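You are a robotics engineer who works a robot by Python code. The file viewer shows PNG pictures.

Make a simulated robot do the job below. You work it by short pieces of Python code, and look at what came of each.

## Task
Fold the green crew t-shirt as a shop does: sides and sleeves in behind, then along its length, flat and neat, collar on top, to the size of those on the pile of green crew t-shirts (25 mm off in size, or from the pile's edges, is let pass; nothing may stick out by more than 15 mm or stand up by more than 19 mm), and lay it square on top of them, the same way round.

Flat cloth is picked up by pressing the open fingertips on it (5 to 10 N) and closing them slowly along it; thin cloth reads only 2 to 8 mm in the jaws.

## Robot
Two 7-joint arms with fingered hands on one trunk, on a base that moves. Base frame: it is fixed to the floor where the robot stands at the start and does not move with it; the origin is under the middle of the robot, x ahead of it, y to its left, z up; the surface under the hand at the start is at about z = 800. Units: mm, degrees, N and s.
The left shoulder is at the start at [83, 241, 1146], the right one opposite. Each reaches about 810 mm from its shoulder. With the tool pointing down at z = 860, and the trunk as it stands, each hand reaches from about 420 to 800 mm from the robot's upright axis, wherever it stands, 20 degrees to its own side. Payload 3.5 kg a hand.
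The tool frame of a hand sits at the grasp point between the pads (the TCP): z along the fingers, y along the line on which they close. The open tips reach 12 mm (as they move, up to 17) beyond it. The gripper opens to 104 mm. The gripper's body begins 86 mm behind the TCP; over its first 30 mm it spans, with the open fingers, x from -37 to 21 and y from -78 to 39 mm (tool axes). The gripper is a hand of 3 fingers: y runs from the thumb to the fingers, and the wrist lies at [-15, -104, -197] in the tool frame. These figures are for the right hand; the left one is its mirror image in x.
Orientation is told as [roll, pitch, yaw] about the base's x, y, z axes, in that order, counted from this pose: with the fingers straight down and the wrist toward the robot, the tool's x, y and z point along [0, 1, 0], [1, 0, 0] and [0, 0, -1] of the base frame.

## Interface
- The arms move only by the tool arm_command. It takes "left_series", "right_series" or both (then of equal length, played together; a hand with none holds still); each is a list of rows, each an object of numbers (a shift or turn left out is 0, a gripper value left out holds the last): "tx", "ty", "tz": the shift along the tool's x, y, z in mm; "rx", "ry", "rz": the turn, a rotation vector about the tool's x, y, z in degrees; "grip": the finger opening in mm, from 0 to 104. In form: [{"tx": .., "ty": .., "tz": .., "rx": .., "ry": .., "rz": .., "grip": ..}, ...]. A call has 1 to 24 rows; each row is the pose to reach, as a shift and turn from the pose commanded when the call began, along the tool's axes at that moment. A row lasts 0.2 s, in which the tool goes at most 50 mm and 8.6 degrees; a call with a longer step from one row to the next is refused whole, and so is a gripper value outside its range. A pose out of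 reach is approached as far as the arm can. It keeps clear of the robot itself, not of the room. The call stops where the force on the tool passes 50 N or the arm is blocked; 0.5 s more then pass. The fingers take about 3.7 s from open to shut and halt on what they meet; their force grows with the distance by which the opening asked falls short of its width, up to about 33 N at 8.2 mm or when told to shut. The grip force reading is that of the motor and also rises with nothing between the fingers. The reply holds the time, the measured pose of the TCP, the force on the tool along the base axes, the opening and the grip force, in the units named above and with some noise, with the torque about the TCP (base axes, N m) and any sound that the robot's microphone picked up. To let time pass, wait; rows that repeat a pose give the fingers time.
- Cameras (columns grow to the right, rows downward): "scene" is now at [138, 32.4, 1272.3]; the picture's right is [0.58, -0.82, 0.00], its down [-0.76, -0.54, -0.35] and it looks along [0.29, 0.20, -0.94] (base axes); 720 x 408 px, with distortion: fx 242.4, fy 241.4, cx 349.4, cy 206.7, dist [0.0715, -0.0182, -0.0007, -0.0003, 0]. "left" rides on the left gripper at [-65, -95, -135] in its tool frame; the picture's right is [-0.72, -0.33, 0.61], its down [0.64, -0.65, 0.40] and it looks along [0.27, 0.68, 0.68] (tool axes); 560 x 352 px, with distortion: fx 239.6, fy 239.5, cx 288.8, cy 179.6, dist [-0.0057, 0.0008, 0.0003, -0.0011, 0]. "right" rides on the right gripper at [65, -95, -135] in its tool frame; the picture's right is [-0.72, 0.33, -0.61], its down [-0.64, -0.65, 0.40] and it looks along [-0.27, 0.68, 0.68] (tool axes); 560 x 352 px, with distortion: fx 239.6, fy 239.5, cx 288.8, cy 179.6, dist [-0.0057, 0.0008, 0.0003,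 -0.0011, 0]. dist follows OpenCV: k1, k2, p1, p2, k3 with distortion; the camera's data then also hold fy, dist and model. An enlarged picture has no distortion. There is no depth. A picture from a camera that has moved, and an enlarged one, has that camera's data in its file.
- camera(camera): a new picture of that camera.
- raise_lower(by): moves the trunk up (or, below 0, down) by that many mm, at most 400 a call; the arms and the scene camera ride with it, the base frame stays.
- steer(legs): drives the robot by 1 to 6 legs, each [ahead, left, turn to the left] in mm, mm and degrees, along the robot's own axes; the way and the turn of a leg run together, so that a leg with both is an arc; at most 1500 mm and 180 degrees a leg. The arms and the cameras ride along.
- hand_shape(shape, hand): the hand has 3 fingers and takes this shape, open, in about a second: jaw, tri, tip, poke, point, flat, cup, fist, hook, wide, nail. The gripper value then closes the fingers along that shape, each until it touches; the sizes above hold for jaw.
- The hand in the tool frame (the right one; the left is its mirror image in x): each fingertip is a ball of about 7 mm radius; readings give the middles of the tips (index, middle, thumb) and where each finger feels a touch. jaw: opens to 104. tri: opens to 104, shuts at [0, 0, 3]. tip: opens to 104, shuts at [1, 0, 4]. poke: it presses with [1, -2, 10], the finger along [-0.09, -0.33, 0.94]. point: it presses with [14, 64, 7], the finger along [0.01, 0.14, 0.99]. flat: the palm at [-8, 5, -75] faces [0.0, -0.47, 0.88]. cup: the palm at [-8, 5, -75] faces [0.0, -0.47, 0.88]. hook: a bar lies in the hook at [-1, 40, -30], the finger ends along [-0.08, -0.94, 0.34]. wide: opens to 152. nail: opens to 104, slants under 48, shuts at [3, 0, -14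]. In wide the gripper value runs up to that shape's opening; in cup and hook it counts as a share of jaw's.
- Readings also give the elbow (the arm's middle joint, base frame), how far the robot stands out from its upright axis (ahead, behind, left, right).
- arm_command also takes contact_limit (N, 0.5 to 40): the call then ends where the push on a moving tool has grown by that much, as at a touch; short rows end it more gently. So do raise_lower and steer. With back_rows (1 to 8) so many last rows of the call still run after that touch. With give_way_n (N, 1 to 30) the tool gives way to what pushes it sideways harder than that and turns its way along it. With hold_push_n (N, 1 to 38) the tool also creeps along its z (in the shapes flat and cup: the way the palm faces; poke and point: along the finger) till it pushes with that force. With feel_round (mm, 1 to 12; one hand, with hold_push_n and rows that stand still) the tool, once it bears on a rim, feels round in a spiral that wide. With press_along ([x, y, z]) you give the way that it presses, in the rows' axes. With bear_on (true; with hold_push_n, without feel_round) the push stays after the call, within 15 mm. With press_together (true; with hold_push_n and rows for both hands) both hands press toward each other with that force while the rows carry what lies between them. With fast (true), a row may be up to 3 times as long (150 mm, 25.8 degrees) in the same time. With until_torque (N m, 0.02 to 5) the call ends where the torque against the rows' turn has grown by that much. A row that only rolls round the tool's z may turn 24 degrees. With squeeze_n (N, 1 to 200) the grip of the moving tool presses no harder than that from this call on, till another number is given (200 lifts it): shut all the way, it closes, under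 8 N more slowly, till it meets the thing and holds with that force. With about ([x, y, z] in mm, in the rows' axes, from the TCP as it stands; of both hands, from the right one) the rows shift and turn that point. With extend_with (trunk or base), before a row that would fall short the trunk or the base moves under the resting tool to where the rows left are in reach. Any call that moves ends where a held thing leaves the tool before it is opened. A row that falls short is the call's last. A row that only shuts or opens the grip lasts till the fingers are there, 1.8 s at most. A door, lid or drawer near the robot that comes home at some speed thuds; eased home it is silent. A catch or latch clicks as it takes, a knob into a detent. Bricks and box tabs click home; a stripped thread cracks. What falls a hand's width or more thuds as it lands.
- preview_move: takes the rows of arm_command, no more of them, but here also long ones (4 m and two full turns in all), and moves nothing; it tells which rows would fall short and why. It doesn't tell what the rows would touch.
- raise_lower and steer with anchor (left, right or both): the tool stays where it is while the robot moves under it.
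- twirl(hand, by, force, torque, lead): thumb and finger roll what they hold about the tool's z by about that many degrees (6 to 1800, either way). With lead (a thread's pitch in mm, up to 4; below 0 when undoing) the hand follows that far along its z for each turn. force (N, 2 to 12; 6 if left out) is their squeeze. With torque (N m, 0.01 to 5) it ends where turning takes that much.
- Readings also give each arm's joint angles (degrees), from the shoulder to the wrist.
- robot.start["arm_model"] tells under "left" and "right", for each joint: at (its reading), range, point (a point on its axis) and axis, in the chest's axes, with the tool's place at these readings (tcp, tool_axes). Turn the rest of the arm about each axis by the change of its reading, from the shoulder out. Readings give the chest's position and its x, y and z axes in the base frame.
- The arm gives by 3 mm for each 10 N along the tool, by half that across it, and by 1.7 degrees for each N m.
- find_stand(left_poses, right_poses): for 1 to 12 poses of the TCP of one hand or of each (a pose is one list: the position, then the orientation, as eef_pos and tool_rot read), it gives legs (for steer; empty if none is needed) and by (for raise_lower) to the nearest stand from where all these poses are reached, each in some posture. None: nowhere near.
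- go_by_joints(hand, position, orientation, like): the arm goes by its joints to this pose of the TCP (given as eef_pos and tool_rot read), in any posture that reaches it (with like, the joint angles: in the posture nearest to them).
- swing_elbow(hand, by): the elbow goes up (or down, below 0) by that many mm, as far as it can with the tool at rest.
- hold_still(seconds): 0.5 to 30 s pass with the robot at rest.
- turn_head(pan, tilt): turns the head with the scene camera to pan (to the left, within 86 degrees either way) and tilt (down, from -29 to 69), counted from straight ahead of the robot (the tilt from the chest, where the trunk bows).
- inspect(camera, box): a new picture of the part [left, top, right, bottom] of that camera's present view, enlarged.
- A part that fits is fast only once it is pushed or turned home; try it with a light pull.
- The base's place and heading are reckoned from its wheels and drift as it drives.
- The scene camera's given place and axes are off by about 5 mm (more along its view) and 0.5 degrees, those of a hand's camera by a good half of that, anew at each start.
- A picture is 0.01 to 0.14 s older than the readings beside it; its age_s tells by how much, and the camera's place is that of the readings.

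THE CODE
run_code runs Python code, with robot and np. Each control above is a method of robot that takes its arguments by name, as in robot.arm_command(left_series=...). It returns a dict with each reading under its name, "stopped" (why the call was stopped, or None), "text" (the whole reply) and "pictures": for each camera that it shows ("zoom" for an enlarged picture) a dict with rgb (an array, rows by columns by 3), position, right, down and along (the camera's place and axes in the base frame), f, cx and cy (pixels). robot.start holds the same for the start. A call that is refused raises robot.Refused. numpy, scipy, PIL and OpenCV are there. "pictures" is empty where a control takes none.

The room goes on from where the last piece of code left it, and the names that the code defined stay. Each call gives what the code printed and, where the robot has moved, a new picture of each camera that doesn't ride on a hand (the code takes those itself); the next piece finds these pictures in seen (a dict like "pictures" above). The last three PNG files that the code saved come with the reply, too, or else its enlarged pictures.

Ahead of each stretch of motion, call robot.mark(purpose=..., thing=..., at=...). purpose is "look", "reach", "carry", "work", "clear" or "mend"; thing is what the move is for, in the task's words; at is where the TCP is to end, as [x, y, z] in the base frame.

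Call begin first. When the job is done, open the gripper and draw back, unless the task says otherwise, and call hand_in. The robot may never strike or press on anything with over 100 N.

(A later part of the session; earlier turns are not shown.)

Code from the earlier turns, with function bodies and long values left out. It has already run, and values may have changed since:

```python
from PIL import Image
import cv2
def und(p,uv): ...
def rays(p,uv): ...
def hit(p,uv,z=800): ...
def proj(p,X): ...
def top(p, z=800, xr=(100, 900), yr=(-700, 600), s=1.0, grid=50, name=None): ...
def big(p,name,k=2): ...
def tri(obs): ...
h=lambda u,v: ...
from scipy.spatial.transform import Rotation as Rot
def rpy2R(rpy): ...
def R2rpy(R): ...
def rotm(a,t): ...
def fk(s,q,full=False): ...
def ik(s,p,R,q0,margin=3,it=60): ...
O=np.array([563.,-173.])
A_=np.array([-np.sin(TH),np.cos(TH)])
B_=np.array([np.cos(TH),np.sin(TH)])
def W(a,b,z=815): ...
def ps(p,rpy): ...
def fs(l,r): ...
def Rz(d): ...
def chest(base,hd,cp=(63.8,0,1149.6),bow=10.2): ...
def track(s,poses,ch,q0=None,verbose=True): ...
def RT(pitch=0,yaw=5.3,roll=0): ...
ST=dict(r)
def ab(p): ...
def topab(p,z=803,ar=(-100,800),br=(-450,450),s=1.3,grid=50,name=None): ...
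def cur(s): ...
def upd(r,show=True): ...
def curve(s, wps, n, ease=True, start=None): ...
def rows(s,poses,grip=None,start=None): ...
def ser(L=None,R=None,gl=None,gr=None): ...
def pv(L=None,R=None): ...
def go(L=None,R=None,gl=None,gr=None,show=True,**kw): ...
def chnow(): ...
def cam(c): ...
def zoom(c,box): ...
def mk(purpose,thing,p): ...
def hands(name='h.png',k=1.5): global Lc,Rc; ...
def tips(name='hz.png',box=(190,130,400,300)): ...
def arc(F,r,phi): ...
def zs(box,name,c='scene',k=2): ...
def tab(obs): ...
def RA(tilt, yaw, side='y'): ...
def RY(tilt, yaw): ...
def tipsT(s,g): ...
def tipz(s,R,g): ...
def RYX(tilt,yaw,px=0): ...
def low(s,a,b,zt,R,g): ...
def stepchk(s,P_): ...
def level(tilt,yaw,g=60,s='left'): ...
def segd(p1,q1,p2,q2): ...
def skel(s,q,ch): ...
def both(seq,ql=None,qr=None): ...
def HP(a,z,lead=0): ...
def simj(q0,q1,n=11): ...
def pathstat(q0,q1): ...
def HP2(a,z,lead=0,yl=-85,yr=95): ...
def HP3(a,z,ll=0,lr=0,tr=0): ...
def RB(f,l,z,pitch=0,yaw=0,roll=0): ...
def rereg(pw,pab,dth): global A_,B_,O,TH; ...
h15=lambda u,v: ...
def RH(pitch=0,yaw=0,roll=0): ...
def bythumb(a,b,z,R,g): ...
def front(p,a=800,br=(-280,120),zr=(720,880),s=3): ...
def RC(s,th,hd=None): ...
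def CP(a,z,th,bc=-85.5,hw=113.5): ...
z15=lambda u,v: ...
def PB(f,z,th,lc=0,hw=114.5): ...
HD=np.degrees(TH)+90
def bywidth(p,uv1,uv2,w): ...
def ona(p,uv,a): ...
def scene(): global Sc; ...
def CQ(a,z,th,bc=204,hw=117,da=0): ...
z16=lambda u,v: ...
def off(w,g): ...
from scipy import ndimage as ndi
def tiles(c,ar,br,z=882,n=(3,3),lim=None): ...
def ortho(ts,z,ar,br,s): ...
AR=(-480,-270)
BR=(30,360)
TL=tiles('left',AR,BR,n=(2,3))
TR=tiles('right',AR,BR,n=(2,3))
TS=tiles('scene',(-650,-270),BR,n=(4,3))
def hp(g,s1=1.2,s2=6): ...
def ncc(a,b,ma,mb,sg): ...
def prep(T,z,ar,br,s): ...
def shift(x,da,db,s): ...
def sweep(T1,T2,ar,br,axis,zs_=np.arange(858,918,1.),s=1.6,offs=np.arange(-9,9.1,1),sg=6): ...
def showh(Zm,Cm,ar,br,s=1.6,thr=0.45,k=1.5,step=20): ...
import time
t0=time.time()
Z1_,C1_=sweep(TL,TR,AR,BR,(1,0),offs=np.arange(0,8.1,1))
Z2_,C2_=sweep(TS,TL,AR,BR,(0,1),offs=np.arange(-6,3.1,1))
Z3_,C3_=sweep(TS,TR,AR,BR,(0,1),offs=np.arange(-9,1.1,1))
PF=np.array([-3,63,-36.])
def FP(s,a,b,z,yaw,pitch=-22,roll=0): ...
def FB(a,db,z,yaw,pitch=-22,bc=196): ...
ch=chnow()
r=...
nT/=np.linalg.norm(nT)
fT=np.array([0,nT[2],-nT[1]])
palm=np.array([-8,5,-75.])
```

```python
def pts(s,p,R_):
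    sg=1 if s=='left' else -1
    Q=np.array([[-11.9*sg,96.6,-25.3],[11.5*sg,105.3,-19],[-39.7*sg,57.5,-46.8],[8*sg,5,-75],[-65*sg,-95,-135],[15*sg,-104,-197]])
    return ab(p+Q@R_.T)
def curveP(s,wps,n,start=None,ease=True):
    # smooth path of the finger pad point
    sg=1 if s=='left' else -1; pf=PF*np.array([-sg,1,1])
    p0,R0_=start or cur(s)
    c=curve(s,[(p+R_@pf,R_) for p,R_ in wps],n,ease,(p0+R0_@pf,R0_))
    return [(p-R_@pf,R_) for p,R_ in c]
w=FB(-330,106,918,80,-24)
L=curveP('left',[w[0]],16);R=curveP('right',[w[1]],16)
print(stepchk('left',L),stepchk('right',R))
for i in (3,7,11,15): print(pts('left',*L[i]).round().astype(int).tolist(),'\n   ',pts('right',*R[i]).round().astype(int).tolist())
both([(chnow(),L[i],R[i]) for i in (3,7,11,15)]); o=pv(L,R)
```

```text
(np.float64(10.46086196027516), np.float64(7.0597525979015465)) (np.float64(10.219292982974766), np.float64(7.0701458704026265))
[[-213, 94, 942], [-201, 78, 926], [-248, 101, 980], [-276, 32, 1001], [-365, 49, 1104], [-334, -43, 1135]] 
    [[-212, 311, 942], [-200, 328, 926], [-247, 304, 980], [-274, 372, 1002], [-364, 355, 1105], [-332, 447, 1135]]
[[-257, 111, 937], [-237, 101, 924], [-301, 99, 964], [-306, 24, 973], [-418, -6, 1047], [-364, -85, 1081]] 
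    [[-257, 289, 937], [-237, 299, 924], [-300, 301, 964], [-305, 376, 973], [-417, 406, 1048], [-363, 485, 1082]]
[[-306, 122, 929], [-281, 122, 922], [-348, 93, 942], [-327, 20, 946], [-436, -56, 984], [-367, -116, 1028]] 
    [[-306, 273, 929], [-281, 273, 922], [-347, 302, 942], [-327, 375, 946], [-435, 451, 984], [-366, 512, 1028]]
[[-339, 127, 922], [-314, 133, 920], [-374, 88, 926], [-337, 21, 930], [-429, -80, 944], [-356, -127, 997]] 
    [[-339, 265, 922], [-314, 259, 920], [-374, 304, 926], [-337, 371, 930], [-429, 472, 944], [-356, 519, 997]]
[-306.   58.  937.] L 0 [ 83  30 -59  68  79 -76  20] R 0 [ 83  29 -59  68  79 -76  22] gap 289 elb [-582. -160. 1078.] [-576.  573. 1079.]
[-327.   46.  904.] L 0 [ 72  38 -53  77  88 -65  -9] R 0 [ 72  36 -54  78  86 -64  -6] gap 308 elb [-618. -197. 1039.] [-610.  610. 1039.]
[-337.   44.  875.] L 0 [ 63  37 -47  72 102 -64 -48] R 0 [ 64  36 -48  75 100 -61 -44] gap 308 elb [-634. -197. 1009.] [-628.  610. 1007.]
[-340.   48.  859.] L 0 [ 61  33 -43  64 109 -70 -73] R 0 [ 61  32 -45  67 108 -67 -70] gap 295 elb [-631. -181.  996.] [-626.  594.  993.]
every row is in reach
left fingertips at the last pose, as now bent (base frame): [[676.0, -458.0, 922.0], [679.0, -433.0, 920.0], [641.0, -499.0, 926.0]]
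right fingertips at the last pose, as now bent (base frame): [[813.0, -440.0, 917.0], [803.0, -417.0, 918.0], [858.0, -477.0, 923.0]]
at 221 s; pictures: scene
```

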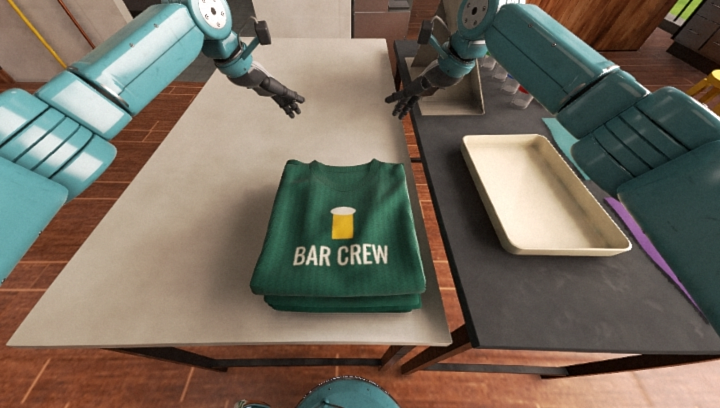

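```python
mk('reach','green crew t-shirt',(w[0][0]+w[1][0])/2)
go(L,R)
scene();hands()
def side(name='side.png',k=1.5):
    # level side views of the stack from both hand cameras
    out=[]
    for c,sg in(('left',1),('right',-1)):
        bb=(50 if sg>0 else 340)
        T=tiles(c,(-670,-260),(bb,bb+1),z=865,n=(3,1)); 
        s=3.4; as_=np.arange(-260,-670,-1/s); zz=np.arange(935,795,-1/s); Aa,Zz=np.meshgrid(as_,zz)
        Pw=np.stack([O[0]+Aa*A_[0]+bb*B_[0],O[1]+Aa*A_[1]+bb*B_[1],Zz],-1).reshape(-1,3)
        p=cam(c); uv=proj(p,Pw).reshape(Aa.shape+(2,)).astype(np.float32)
        im=cv2.remap(p['rgb'],uv[...,0],uv[...,1],cv2.INTER_CUBIC)
        for p in T:
            d=Pw-np.array(p['position']); k_=d@np.array(p['along'])
            u=(p['cx']+p['f']*(d@np.array(p['right']))/k_).reshape(Aa.shape).astype(np.float32); v=(p['cy']+p['f']*(d@np.array(p['down']))/k_).reshape(Aa.shape).astype(np.float32)
            m=(u>1)&(v>1)&(u<p['rgb'].shape[1]-2)&(v<p['rgb'].shape[0]-2)&(k_.reshape(Aa.shape)>0)
            im[m]=cv2.remap(p['rgb'],u,v,cv2.INTER_CUBIC)[m]
        im=np.ascontiguousarray((255*(im/255.)**0.55).astype(np.uint8)); ov=im.copy()
        for z in (800,857,876,895,914): cv2.line(ov,(0,int((935-z)*s)),(im.shape[1],int((935-z)*s)),(255,255,0),1)
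        for a in range(-650,-260,50): cv2.line(ov,(int((-260-a)*s),0),(int((-260-a)*s),im.shape[0]),(255,255,0),1)
        im=cv2.addWeighted(ov,0.35,im,0.65,0)
        for z in (800,857,876,895,914): cv2.putText(im,str(z),(2,int((935-z)*s)-2),0,0.45,(255,0,0),1)
        for a in range(-650,-260,50): cv2.putText(im,str(a),(int((-260-a)*s)+2,12),0,0.45,(255,0,0),1)
        cv2.putText(im,c+str(ab(p['position']).round()),(40,im.shape[0]-8),0,0.5,(255,0,0),1)
        out.append(im)
    Image.fromarray(np.vstack(out)).save(name)
side()
```

```text
t 225.1 stopped None
  left ab [-339.9   48.8  860.1] rot [0.4, -23.8, 17.7] F [2.7, -0.8, -0.2] w 0.0 gf 0.0 q [ 61.  33. -42.  65. 108. -70. -73.]
  right ab [-340.2  343.1  859.5] rot [-0.3, -24.2, 177.8] F [0.2, 0.1, 0.6] w 0.0 gf 0.0 q [ 60.  32. -43.  67. 106. -67. -70.]
  # left joints allow a turn about the tool's z of: [40.0, -230.0]
  # right joints allow a turn about the tool's z of: [230.0, -40.0]
at 225 s; pictures: scene, s.png, h.png, side.png
```

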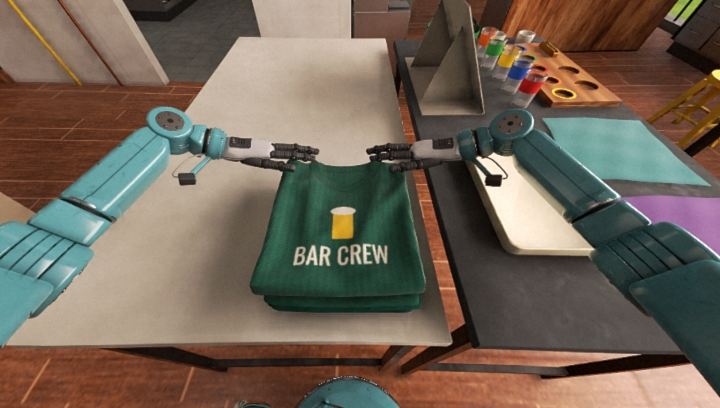

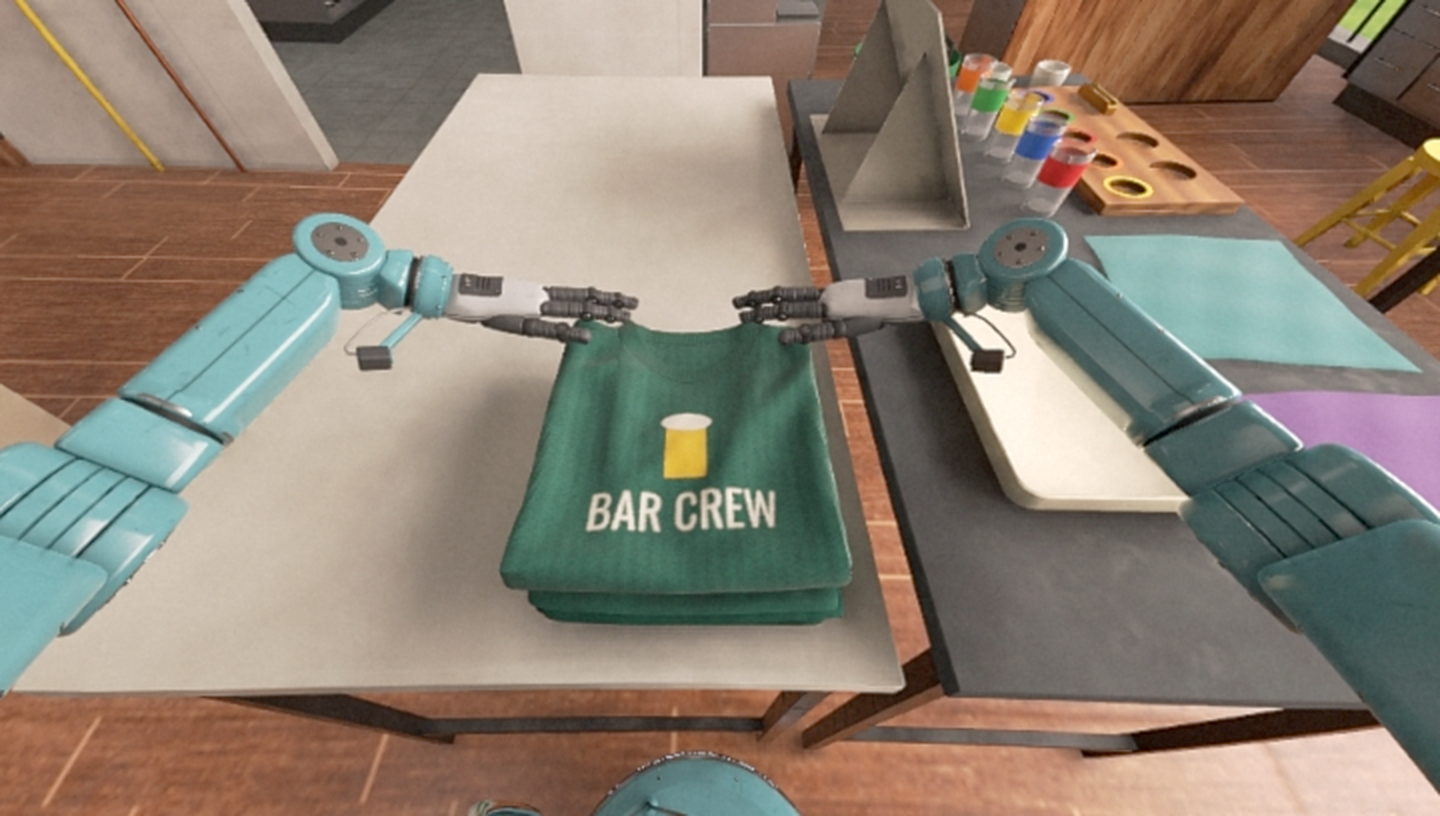

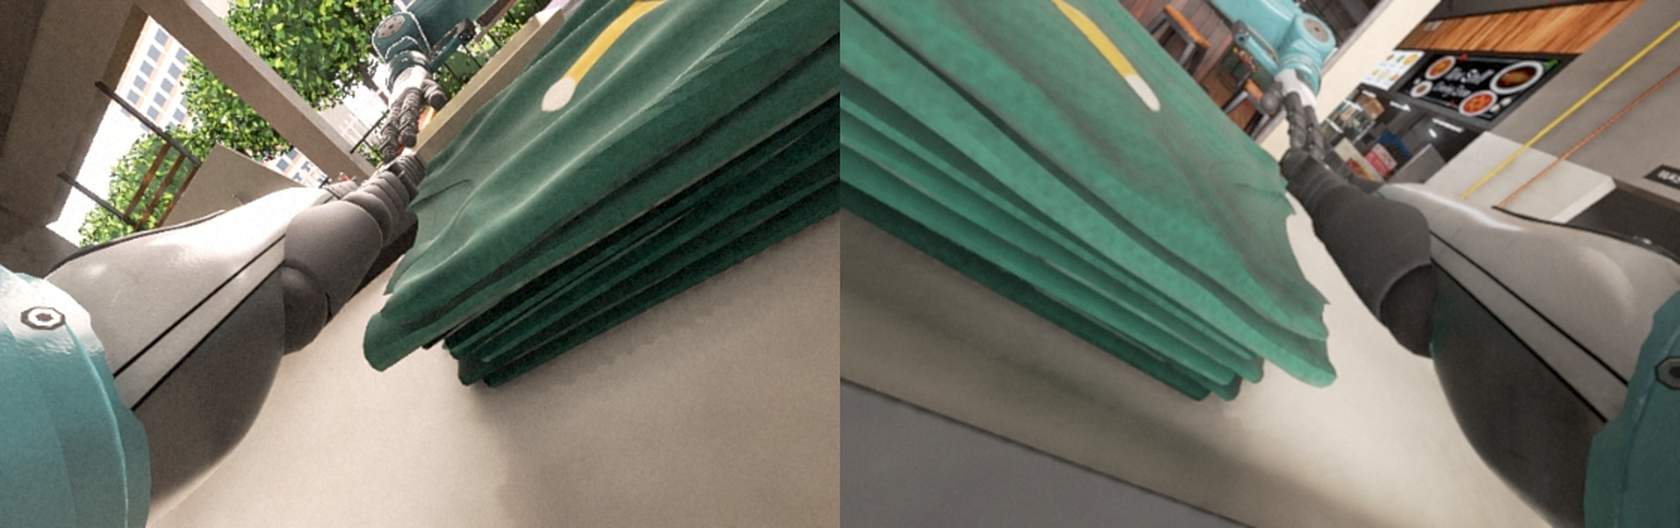

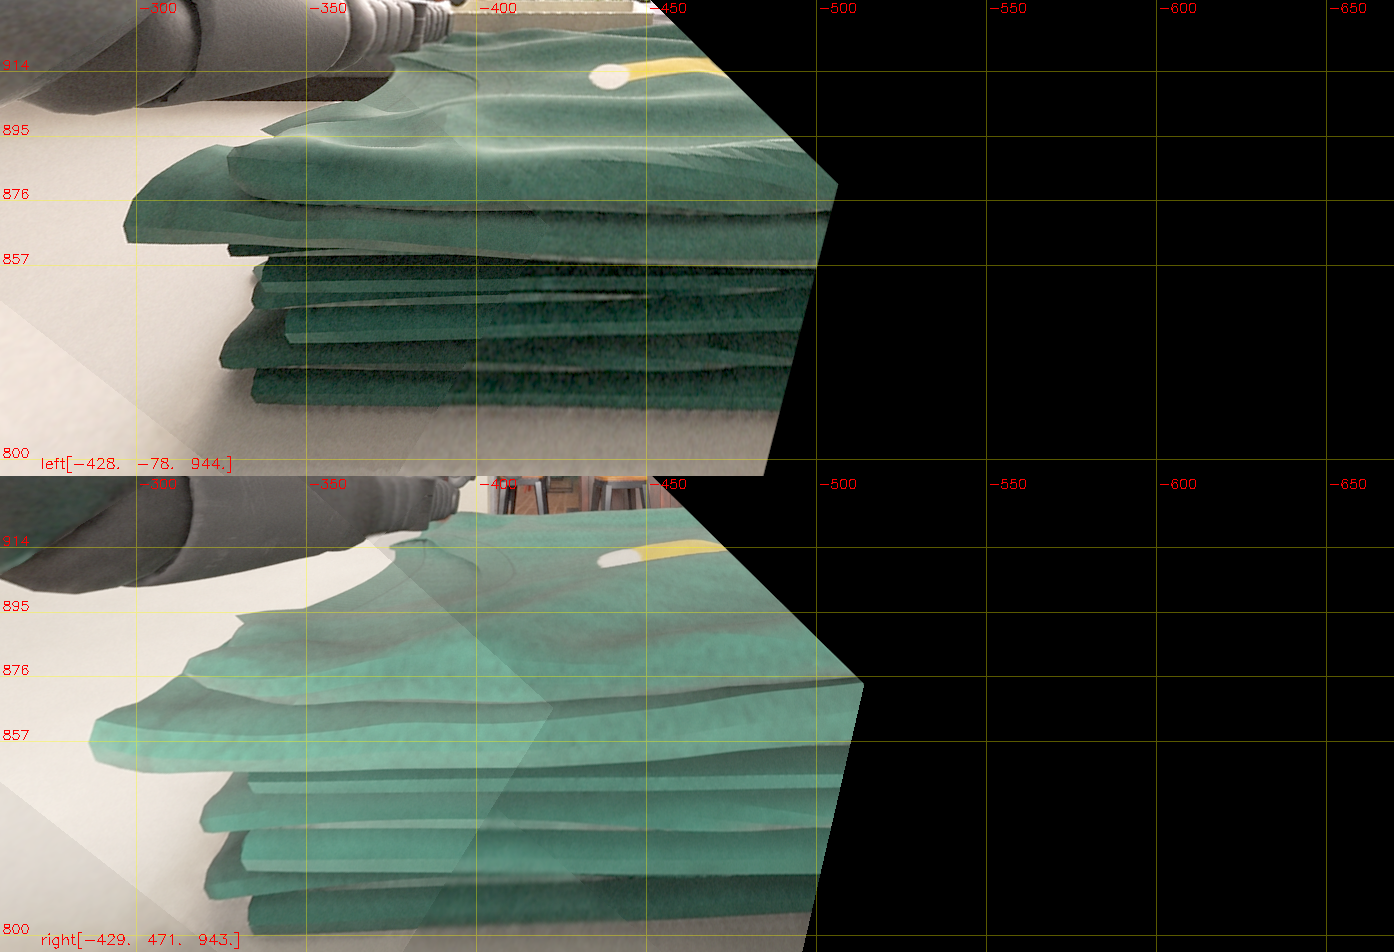

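```python
w1=FB(-330,106,884,80,-24); w2=FB(-330,106,858,80,-24)
mk('work','green crew t-shirt',(w2[0][0]+w2[1][0])/2)
go(curveP('left',[w1[0]],3),curveP('right',[w1[1]],3),show=False)
F0={s:np.array(ST[s+'_contact_force']) for s in('left','right')}; print(F0)
r=go(curveP('left',[w2[0]],8,ease=False),curveP('right',[w2[1]],8,ease=False),contact_limit=10)
def pf(s):
    p,R_=cur(s); return ab(p+R_@(PF*np.array([-1 if s=='left' else 1,1,1]))).round(1)
for s in('left','right'):
    p,R_=cur(s); print(pf(s),ab(p+np.array(ST[s+'_fingertips'])@R_.T).round().tolist())
side(); Z=zs([210,130,480,360],'z.png',k=1.6)
```

```text
{'left': array([ 2.5, -0.5,  0.1]), 'right': array([-0.1, -0.4,  0.8])}
t 228.6 stopped stopped in row 8 (left hand): the force on the tool changed by as much as was asked; the commanded pose now lies on the row's line, as far along as the tool got
  left ab [-340.3   49.1  809.4] rot [-0.2, -25.2, 17.6] F [2.2, -0.8, 4.8] w 95.9 gf 0.1 q [ 58.  29. -40.  55. 108. -71. -83.]
  right ab [-340.6  342.1  808.4] rot [0.0, -25.3, 177.6] F [-0.1, 0.5, 6.0] w 95.9 gf 0.1 q [ 57.  28. -42.  59. 107. -67. -79.]
  # left joints allow a turn about the tool's z of: [30.0, -220.0]
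  # right joints allow a turn about the tool's z of: [220.0, -30.0]
  # stopped in row 8 (left hand): the force on the tool changed by as much as was asked; the commanded pose now lies on the row's line, as far along as the tool got
[-330.    89.6  868.8] [[-339.0, 127.0, 872.0], [-314.0, 133.0, 871.0], [-376.0, 87.0, 876.0]]
[-330.4  301.7  867.9] [[-338.0, 265.0, 871.0], [-314.0, 257.0, 871.0], [-376.0, 304.0, 874.0]]
at 229 s; pictures: scene, side.png, z.png
```

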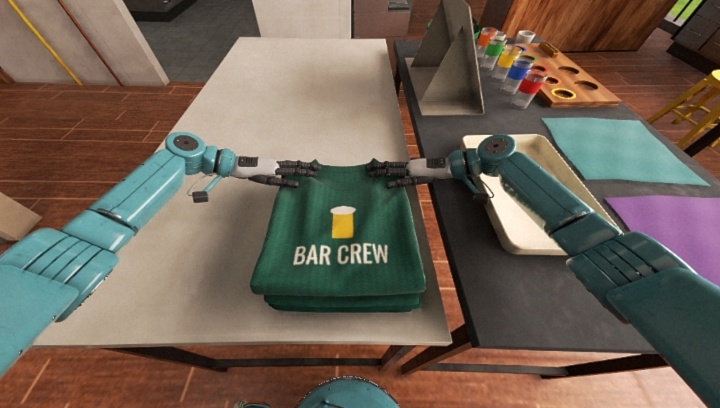

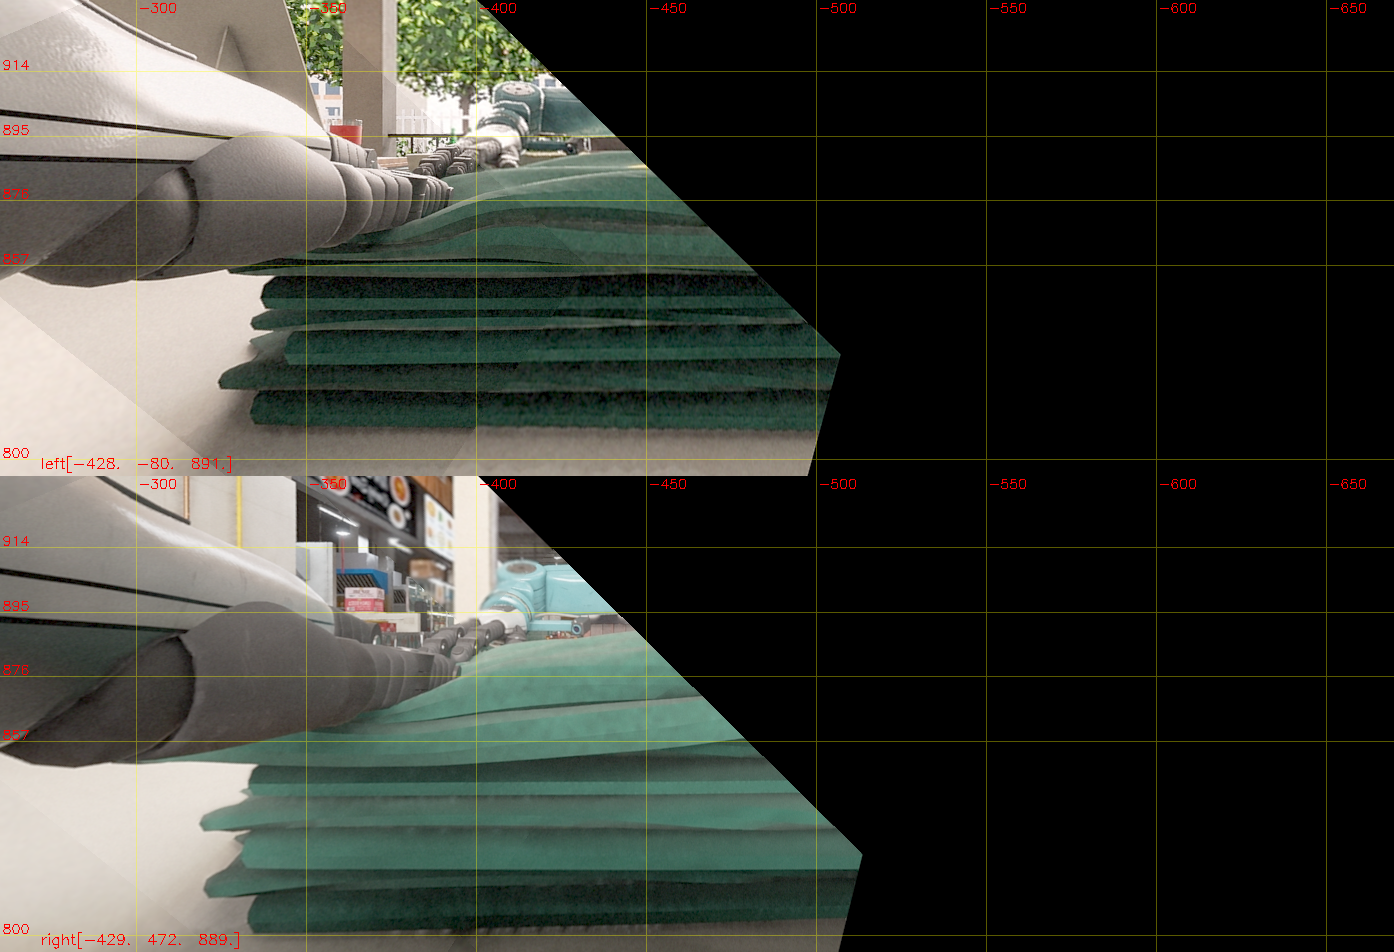

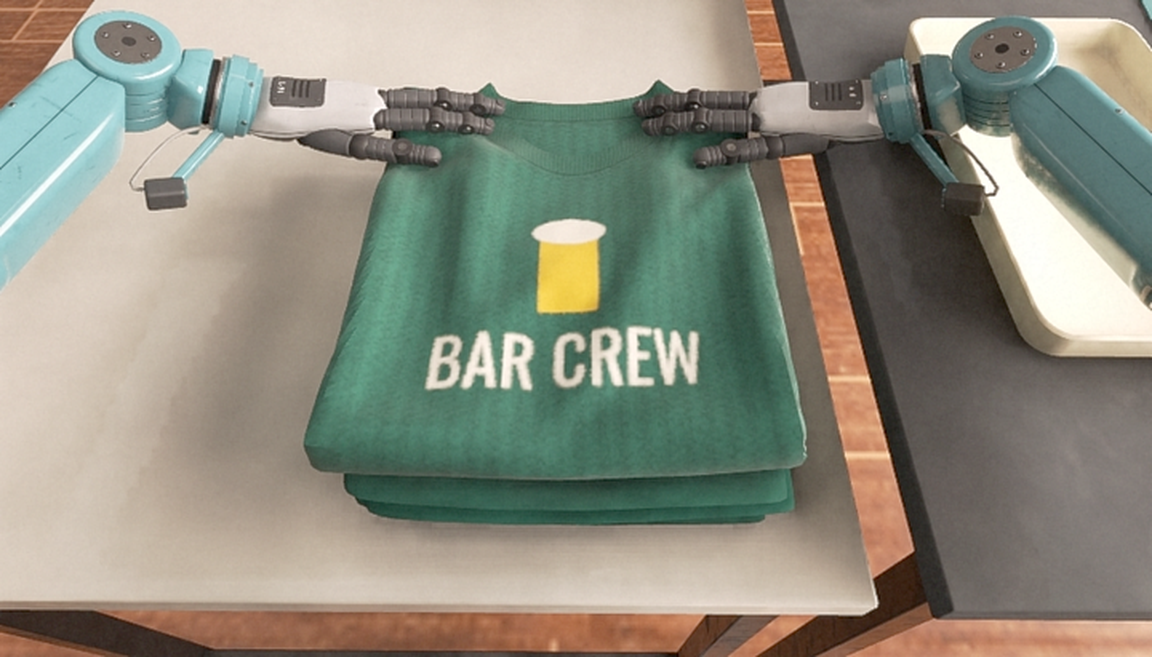

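```python
wa=FB(-334,106,905,80,-24); wb=FB(-375,106,918,80,-24); wc=FB(-420,106,912,80,-24)
mk('work','green crew t-shirt',(wc[0][0]+wc[1][0])/2)
go(curveP('left',[wa[0],wb[0],wc[0]],7),curveP('right',[wa[1],wb[1],wc[1]],7))
side(); Z=zs([210,130,480,360],'z.png',k=1.6)
```

```text
t 230.7 stopped None
  left ab [-431.5   48.7  850.6] rot [0.3, -22.7, 17.6] F [1.8, -0.8, -0.4] w 0.0 gf 0.0 q [ 45.  46. -39.  94. 106. -61. -62.]
  right ab [-430.8  344.3  851.1] rot [-0.3, -22.8, 177.5] F [-0.1, -0.1, 0.7] w 95.9 gf 0.0 q [ 46.  45. -41.  96. 103. -58. -58.]
  # left joints allow a turn about the tool's z of: [140.0, -190.0]
  # right joints allow a turn about the tool's z of: [190.0, -140.0]
at 231 s; pictures: scene, side.png, z.png
```

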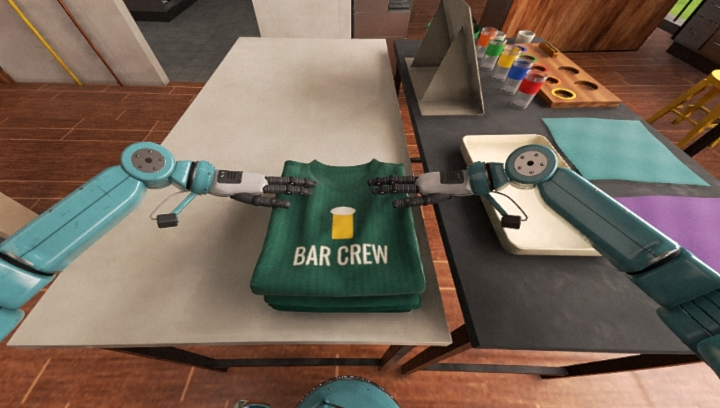

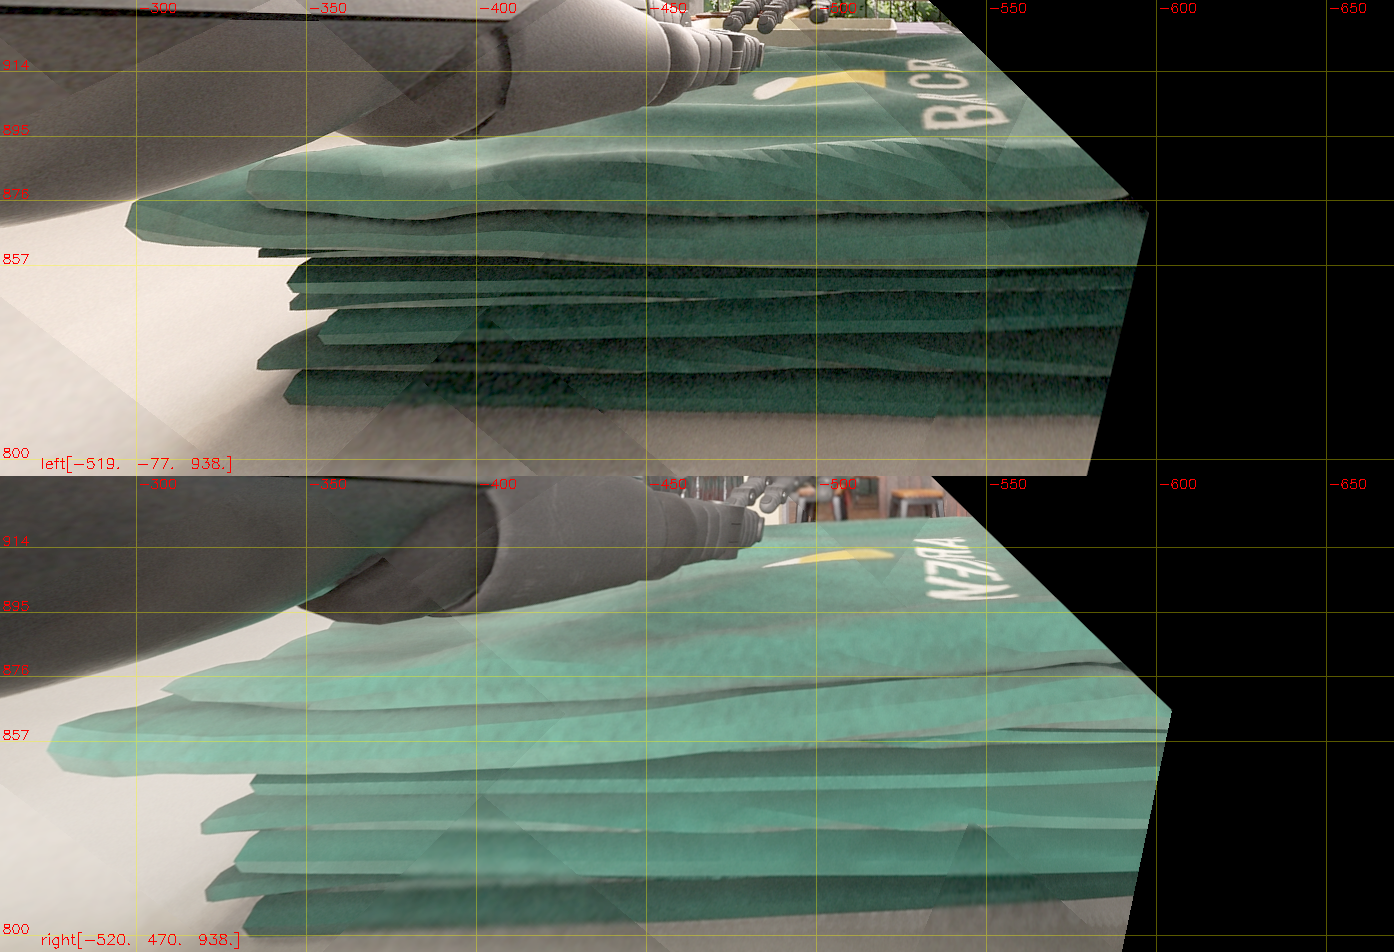

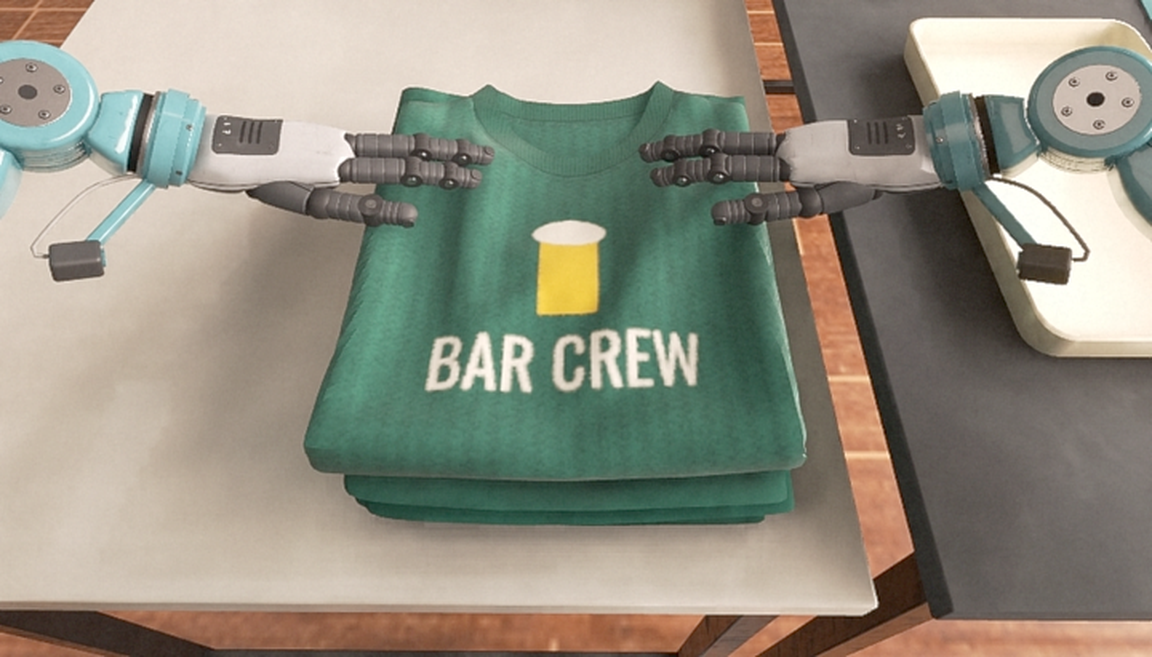

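```python
def pat(a,anext,z=865,db=106,yaw=80,pitch=-23,zh=915,dbn=None,yawn=None):
    d1=FB(a,db,880,yaw,pitch); d2=FB(a,db,z,yaw,pitch)
    S=[]
    for i,s in enumerate(('left','right')):
        c=curveP(s,[d1[i]],2,ease=False); c+=curveP(s,[d2[i]],3,start=d1[i],ease=False); c+=[d2[i]]; S.append(c)
    mk('work','green crew t-shirt',(d2[0][0]+d2[1][0])/2)
    r=go(*S,show=False); print('pat',a,r.get('stopped'),pf('left'),pf('right'),ST['left_contact_force'],ST['right_contact_force'])
    if r.get('stopped'): return False
    dbn=dbn or db; yawn=yawn or yaw
    u=[FB(a+(anext-a)*0.04,db,zh-9,yaw,pitch),FB((a+anext)/2,(db+dbn)/2,zh+6,(yaw+yawn)/2,pitch),FB(anext,dbn,zh,yawn,pitch)]
    mk('work','green crew t-shirt',(u[2][0][0]+u[2][1][0])/2)
    r=go(curveP('left',[x[0] for x in u],7),curveP('right',[x[1] for x in u],7),show=False)
    return not r.get('stopped')
if pat(-420,-507): pat(-507,-598,zh=925,yawn=88,dbn=100)
print(ST['left_joint angles'],ST['right_joint angles'])
side(); Z=zs([210,130,480,360],'z.png',k=1.6)
```

```text
pat -420 None [-419.7   89.   869. ] [-419.9  302.   868.4] [1.8, -0.7, 4.7] [0.5, -0.5, 7.7]
pat -507 None [-507.    89.7  869. ] [-507.3  302.2  867.9] [1.1, -1.2, 6.1] [0.1, -0.1, 6.3]
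[22.8, 69.0, -33.6, 128.6, 110.7, -48.4, -61.2] [27.2, 65.8, -38.9, 131.2, 102.5, -45.9, -52.7]
at 238 s; pictures: scene, side.png, z.png
```

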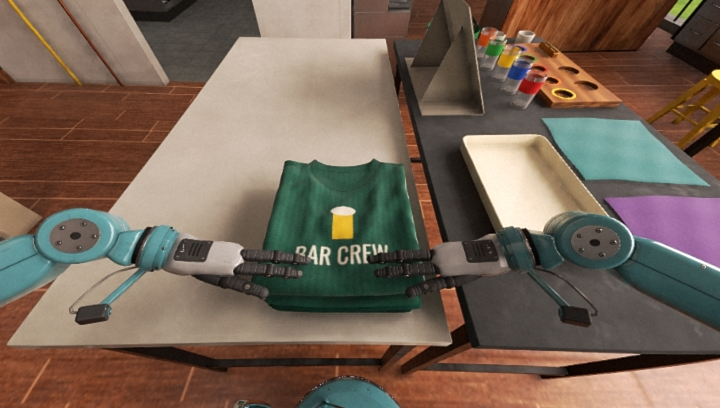

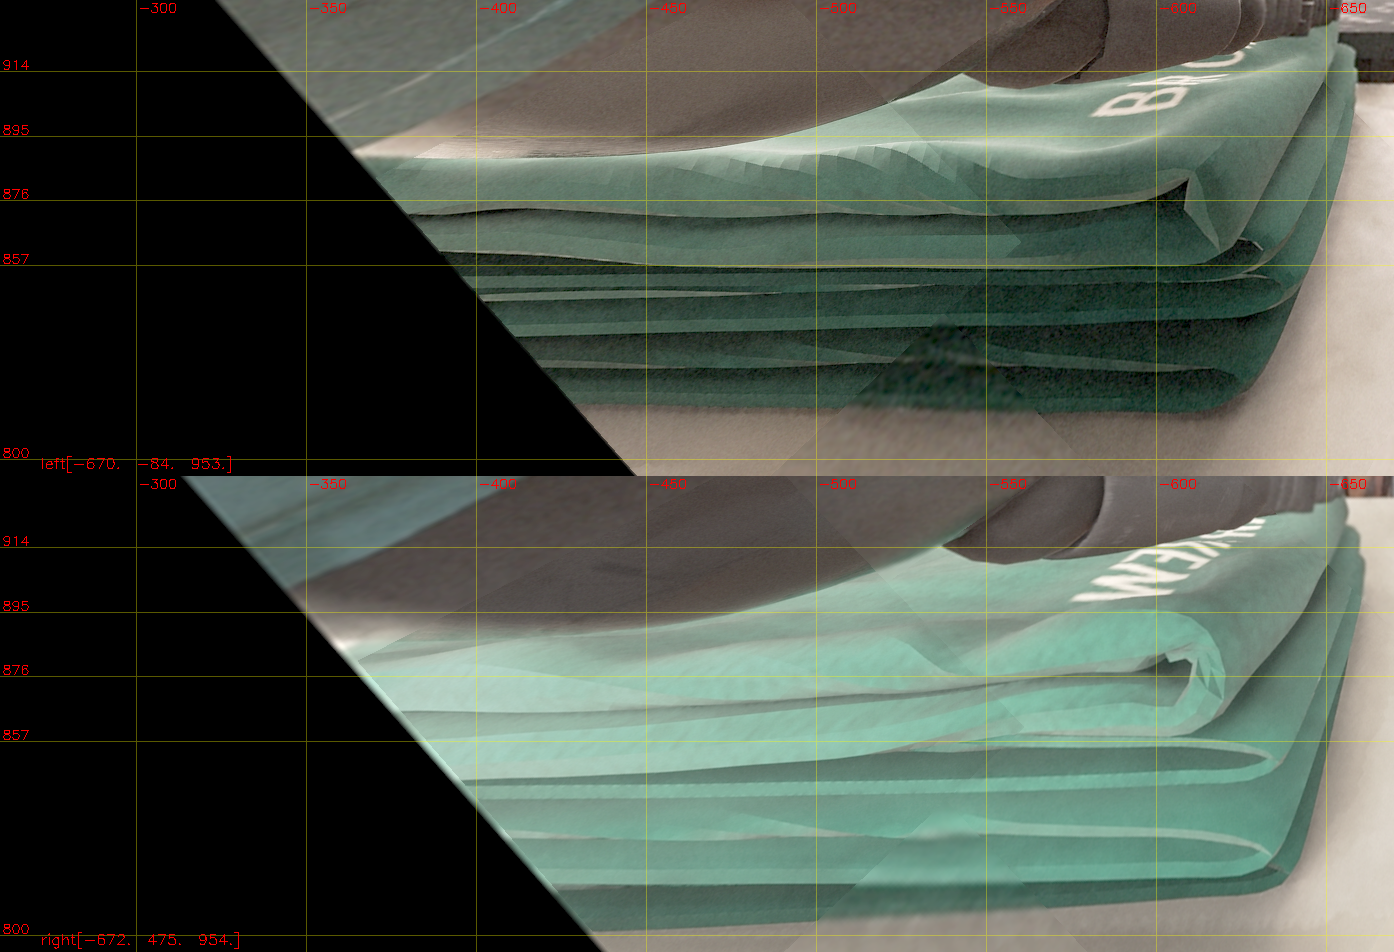

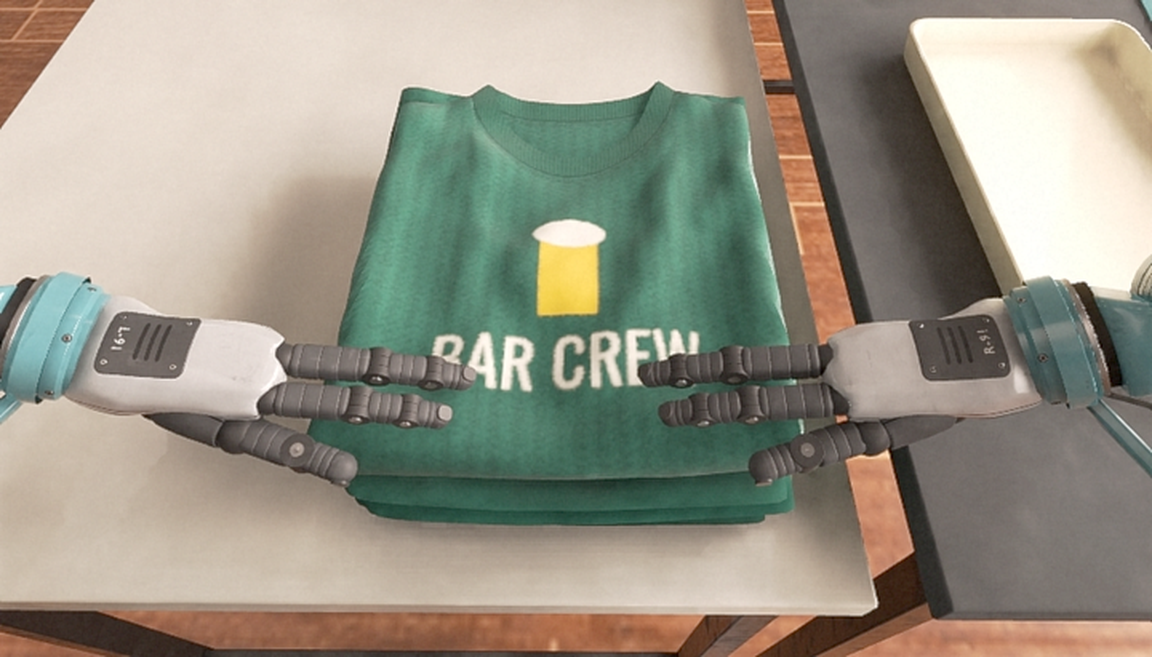

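```python
def FP(s,a,b,z,yaw,pitch=-22,roll=0):
    sg=1 if s=='left' else -1
    R_=Rz(HD-sg*yaw)@Rot.from_euler('x',-sg*roll,degrees=True).as_matrix()@rpy2R([0,pitch,0]); pf_=PF*np.array([-sg,1,1])
    return W(a,b,z)-R_@pf_,R_
def FB(a,db,z,yaw,pitch=-22,roll=0,bc=196): return FP('left',a,bc-db,z,yaw,pitch,roll),FP('right',a,bc+db,z,yaw,pitch,roll)
d0=FB(-606,118,905,88,-24,5); d1=FB(-607,119,880,88,-24,5); d2=FB(-608,119,858,88,-24,5)
print(pts('left',*d2[0]).round().tolist(),pts('right',*d2[1]).round().tolist())
both([(chnow(),*d) for d in (d0,d2)])
S=[]
for i,s in enumerate(('left','right')):
    c=curveP(s,[d0[i],d1[i]],4,ease=False); c+=curveP(s,[d2[i]],4,start=d1[i],ease=False); c+=[d2[i]]*2; S.append(c)
print(stepchk('left',S[0]))
mk('work','green crew t-shirt',(d2[0][0]+d2[1][0])/2)
r=go(*S)
for s in('left','right'):
    p,R_=cur(s); print(pf(s),ab(p+np.array(ST[s+'_fingertips'])@R_.T).round().tolist())
side(); Z=zs([210,130,480,360],'z.png',k=1.6)
```

```text
[[-621.0, 113.0, 863.0], [-598.0, 122.0, 859.0], [-650.0, 69.0, 869.0], [-604.0, 8.0, 870.0], [-680.0, -105.0, 890.0], [-597.0, -142.0, 936.0]] [[-621.0, 279.0, 863.0], [-598.0, 270.0, 859.0], [-650.0, 323.0, 869.0], [-604.0, 384.0, 870.0], [-680.0, 497.0, 890.0], [-597.0, 534.0, 936.0]]
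[-616.   35.  847.] L 0 [ 17  71 -32 125 119 -49 -69] R 0 [ 22  68 -38 127 112 -46 -62] gap 321 elb [-811. -311. 1036.] [-796.  723. 1024.]
[-618.   34.  800.] L 0 [ 15  66 -35 119 116 -49 -75] R 0 [ 18  64 -40 121 111 -46 -69] gap 323 elb [-815. -300. 1011.] [-801.  713. 1002.]
(np.float64(17.07227864450588), np.float64(2.1072179061133673))
t 240.7 stopped None
  left ab [-617.6   36.2  805.5] rot [-5.0, -25.8, 11.6] F [-0.1, -2.5, 12.0] w 0.0 gf 0.0 q [ 13.  66. -33. 118. 118. -50. -77.]
  right ab [-618.2  355.2  805.4] rot [5.0, -25.7, -176.0] F [0.5, -1.9, 12.4] w 0.0 gf 0.2 q [ 17.  64. -38. 121. 113. -46. -72.]
  # left joints allow a turn about the tool's z of: [160.0, -30.0]
  # right joints allow a turn about the tool's z of: [30.0, -170.0]
[-608.7   76.9  865. ] [[-623.0, 113.0, 872.0], [-599.0, 124.0, 872.0], [-652.0, 67.0, 876.0]]
[-609.4  314.4  864.8] [[-623.0, 279.0, 871.0], [-599.0, 268.0, 872.0], [-653.0, 324.0, 875.0]]
at 243 s; pictures: scene, side.png, z.png
```

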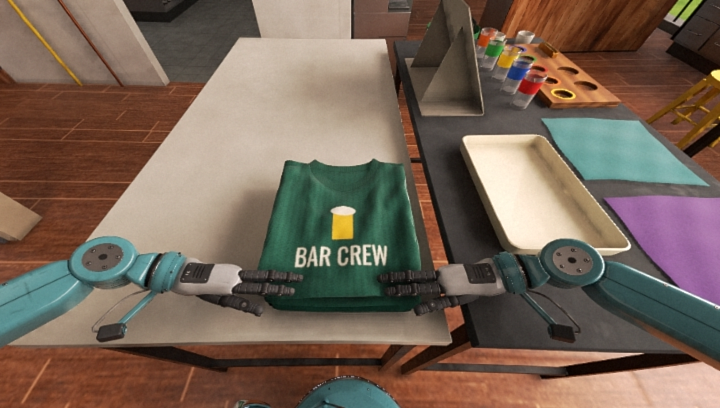

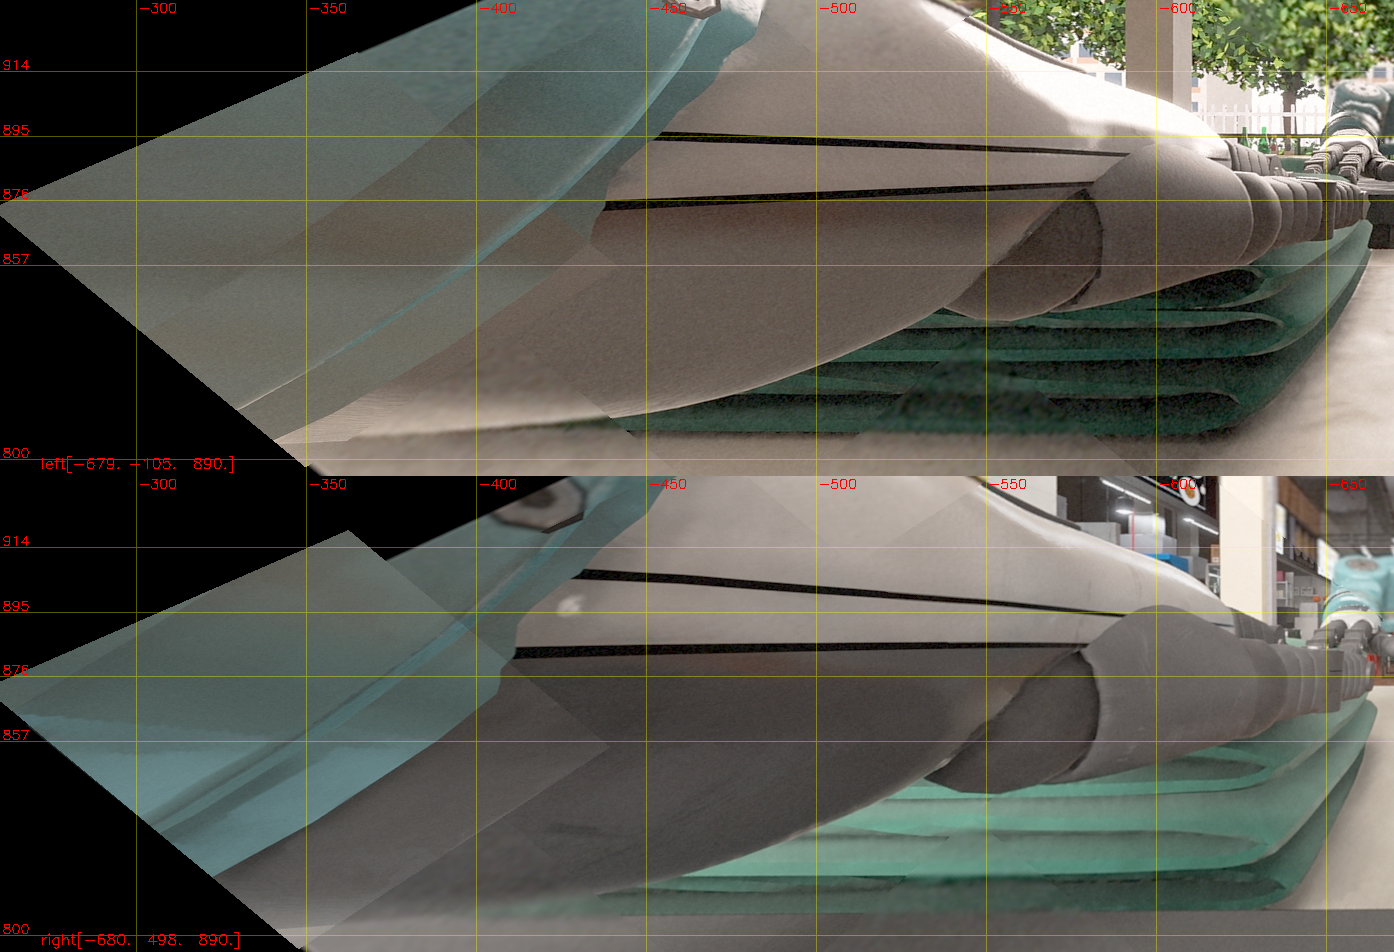

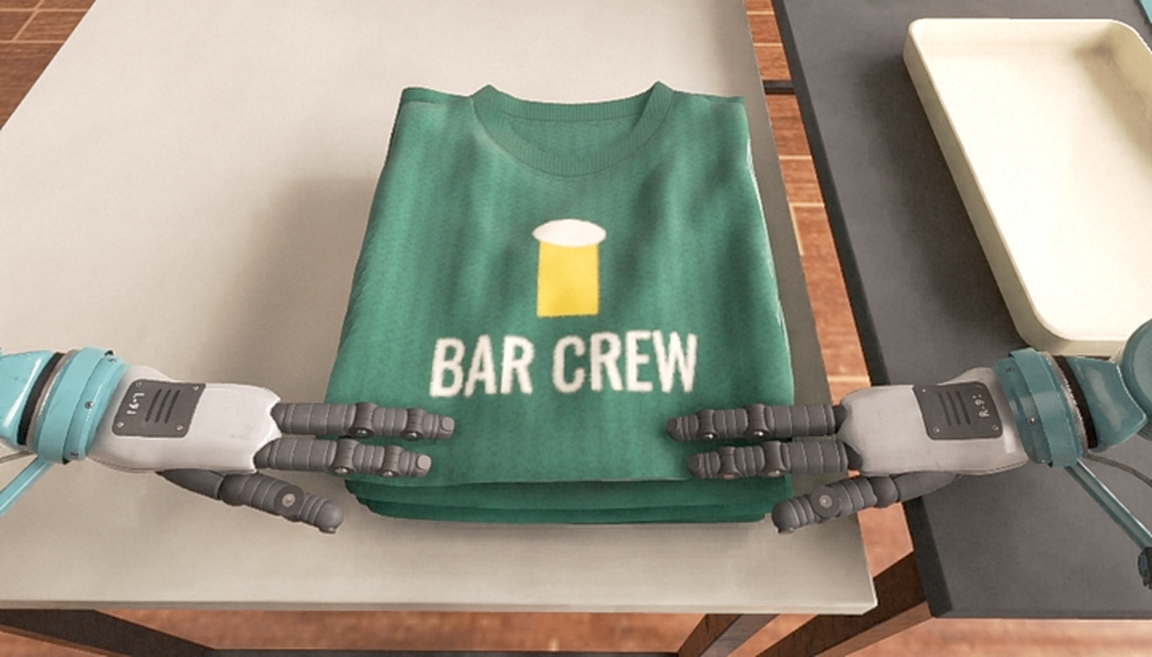

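```python
u=[FB(-609,117,900,88,-24,5),FB(-611,95,918,88,-23,5),FB(-612,68,915,88,-23,5)]
mk('work','green crew t-shirt',(u[2][0][0]+u[2][1][0])/2)
go(curveP('left',[x[0] for x in u],7),curveP('right',[x[1] for x in u],7))
side(); Z=zs([210,130,480,360],'z.png',k=1.6)
```

```text
t 244.7 stopped None
  left ab [-620.7   84.5  850.1] rot [-5.8, -21.0, 12.1] F [1.0, -0.9, 0.0] w 95.9 gf 0.1 q [ 26.  64. -40. 130. 101. -49. -49.]
  right ab [-620.7  308.6  850.9] rot [6.0, -21.3, -176.7] F [0.3, -0.1, 0.9] w 95.9 gf 0.0 q [ 30.  60. -45. 132.  95. -48. -42.]
  # left joints allow a turn about the tool's z of: [190.0, -30.0]
  # right joints allow a turn about the tool's z of: [30.0, -210.0]
at 245 s; pictures: scene, side.png, z.png
```

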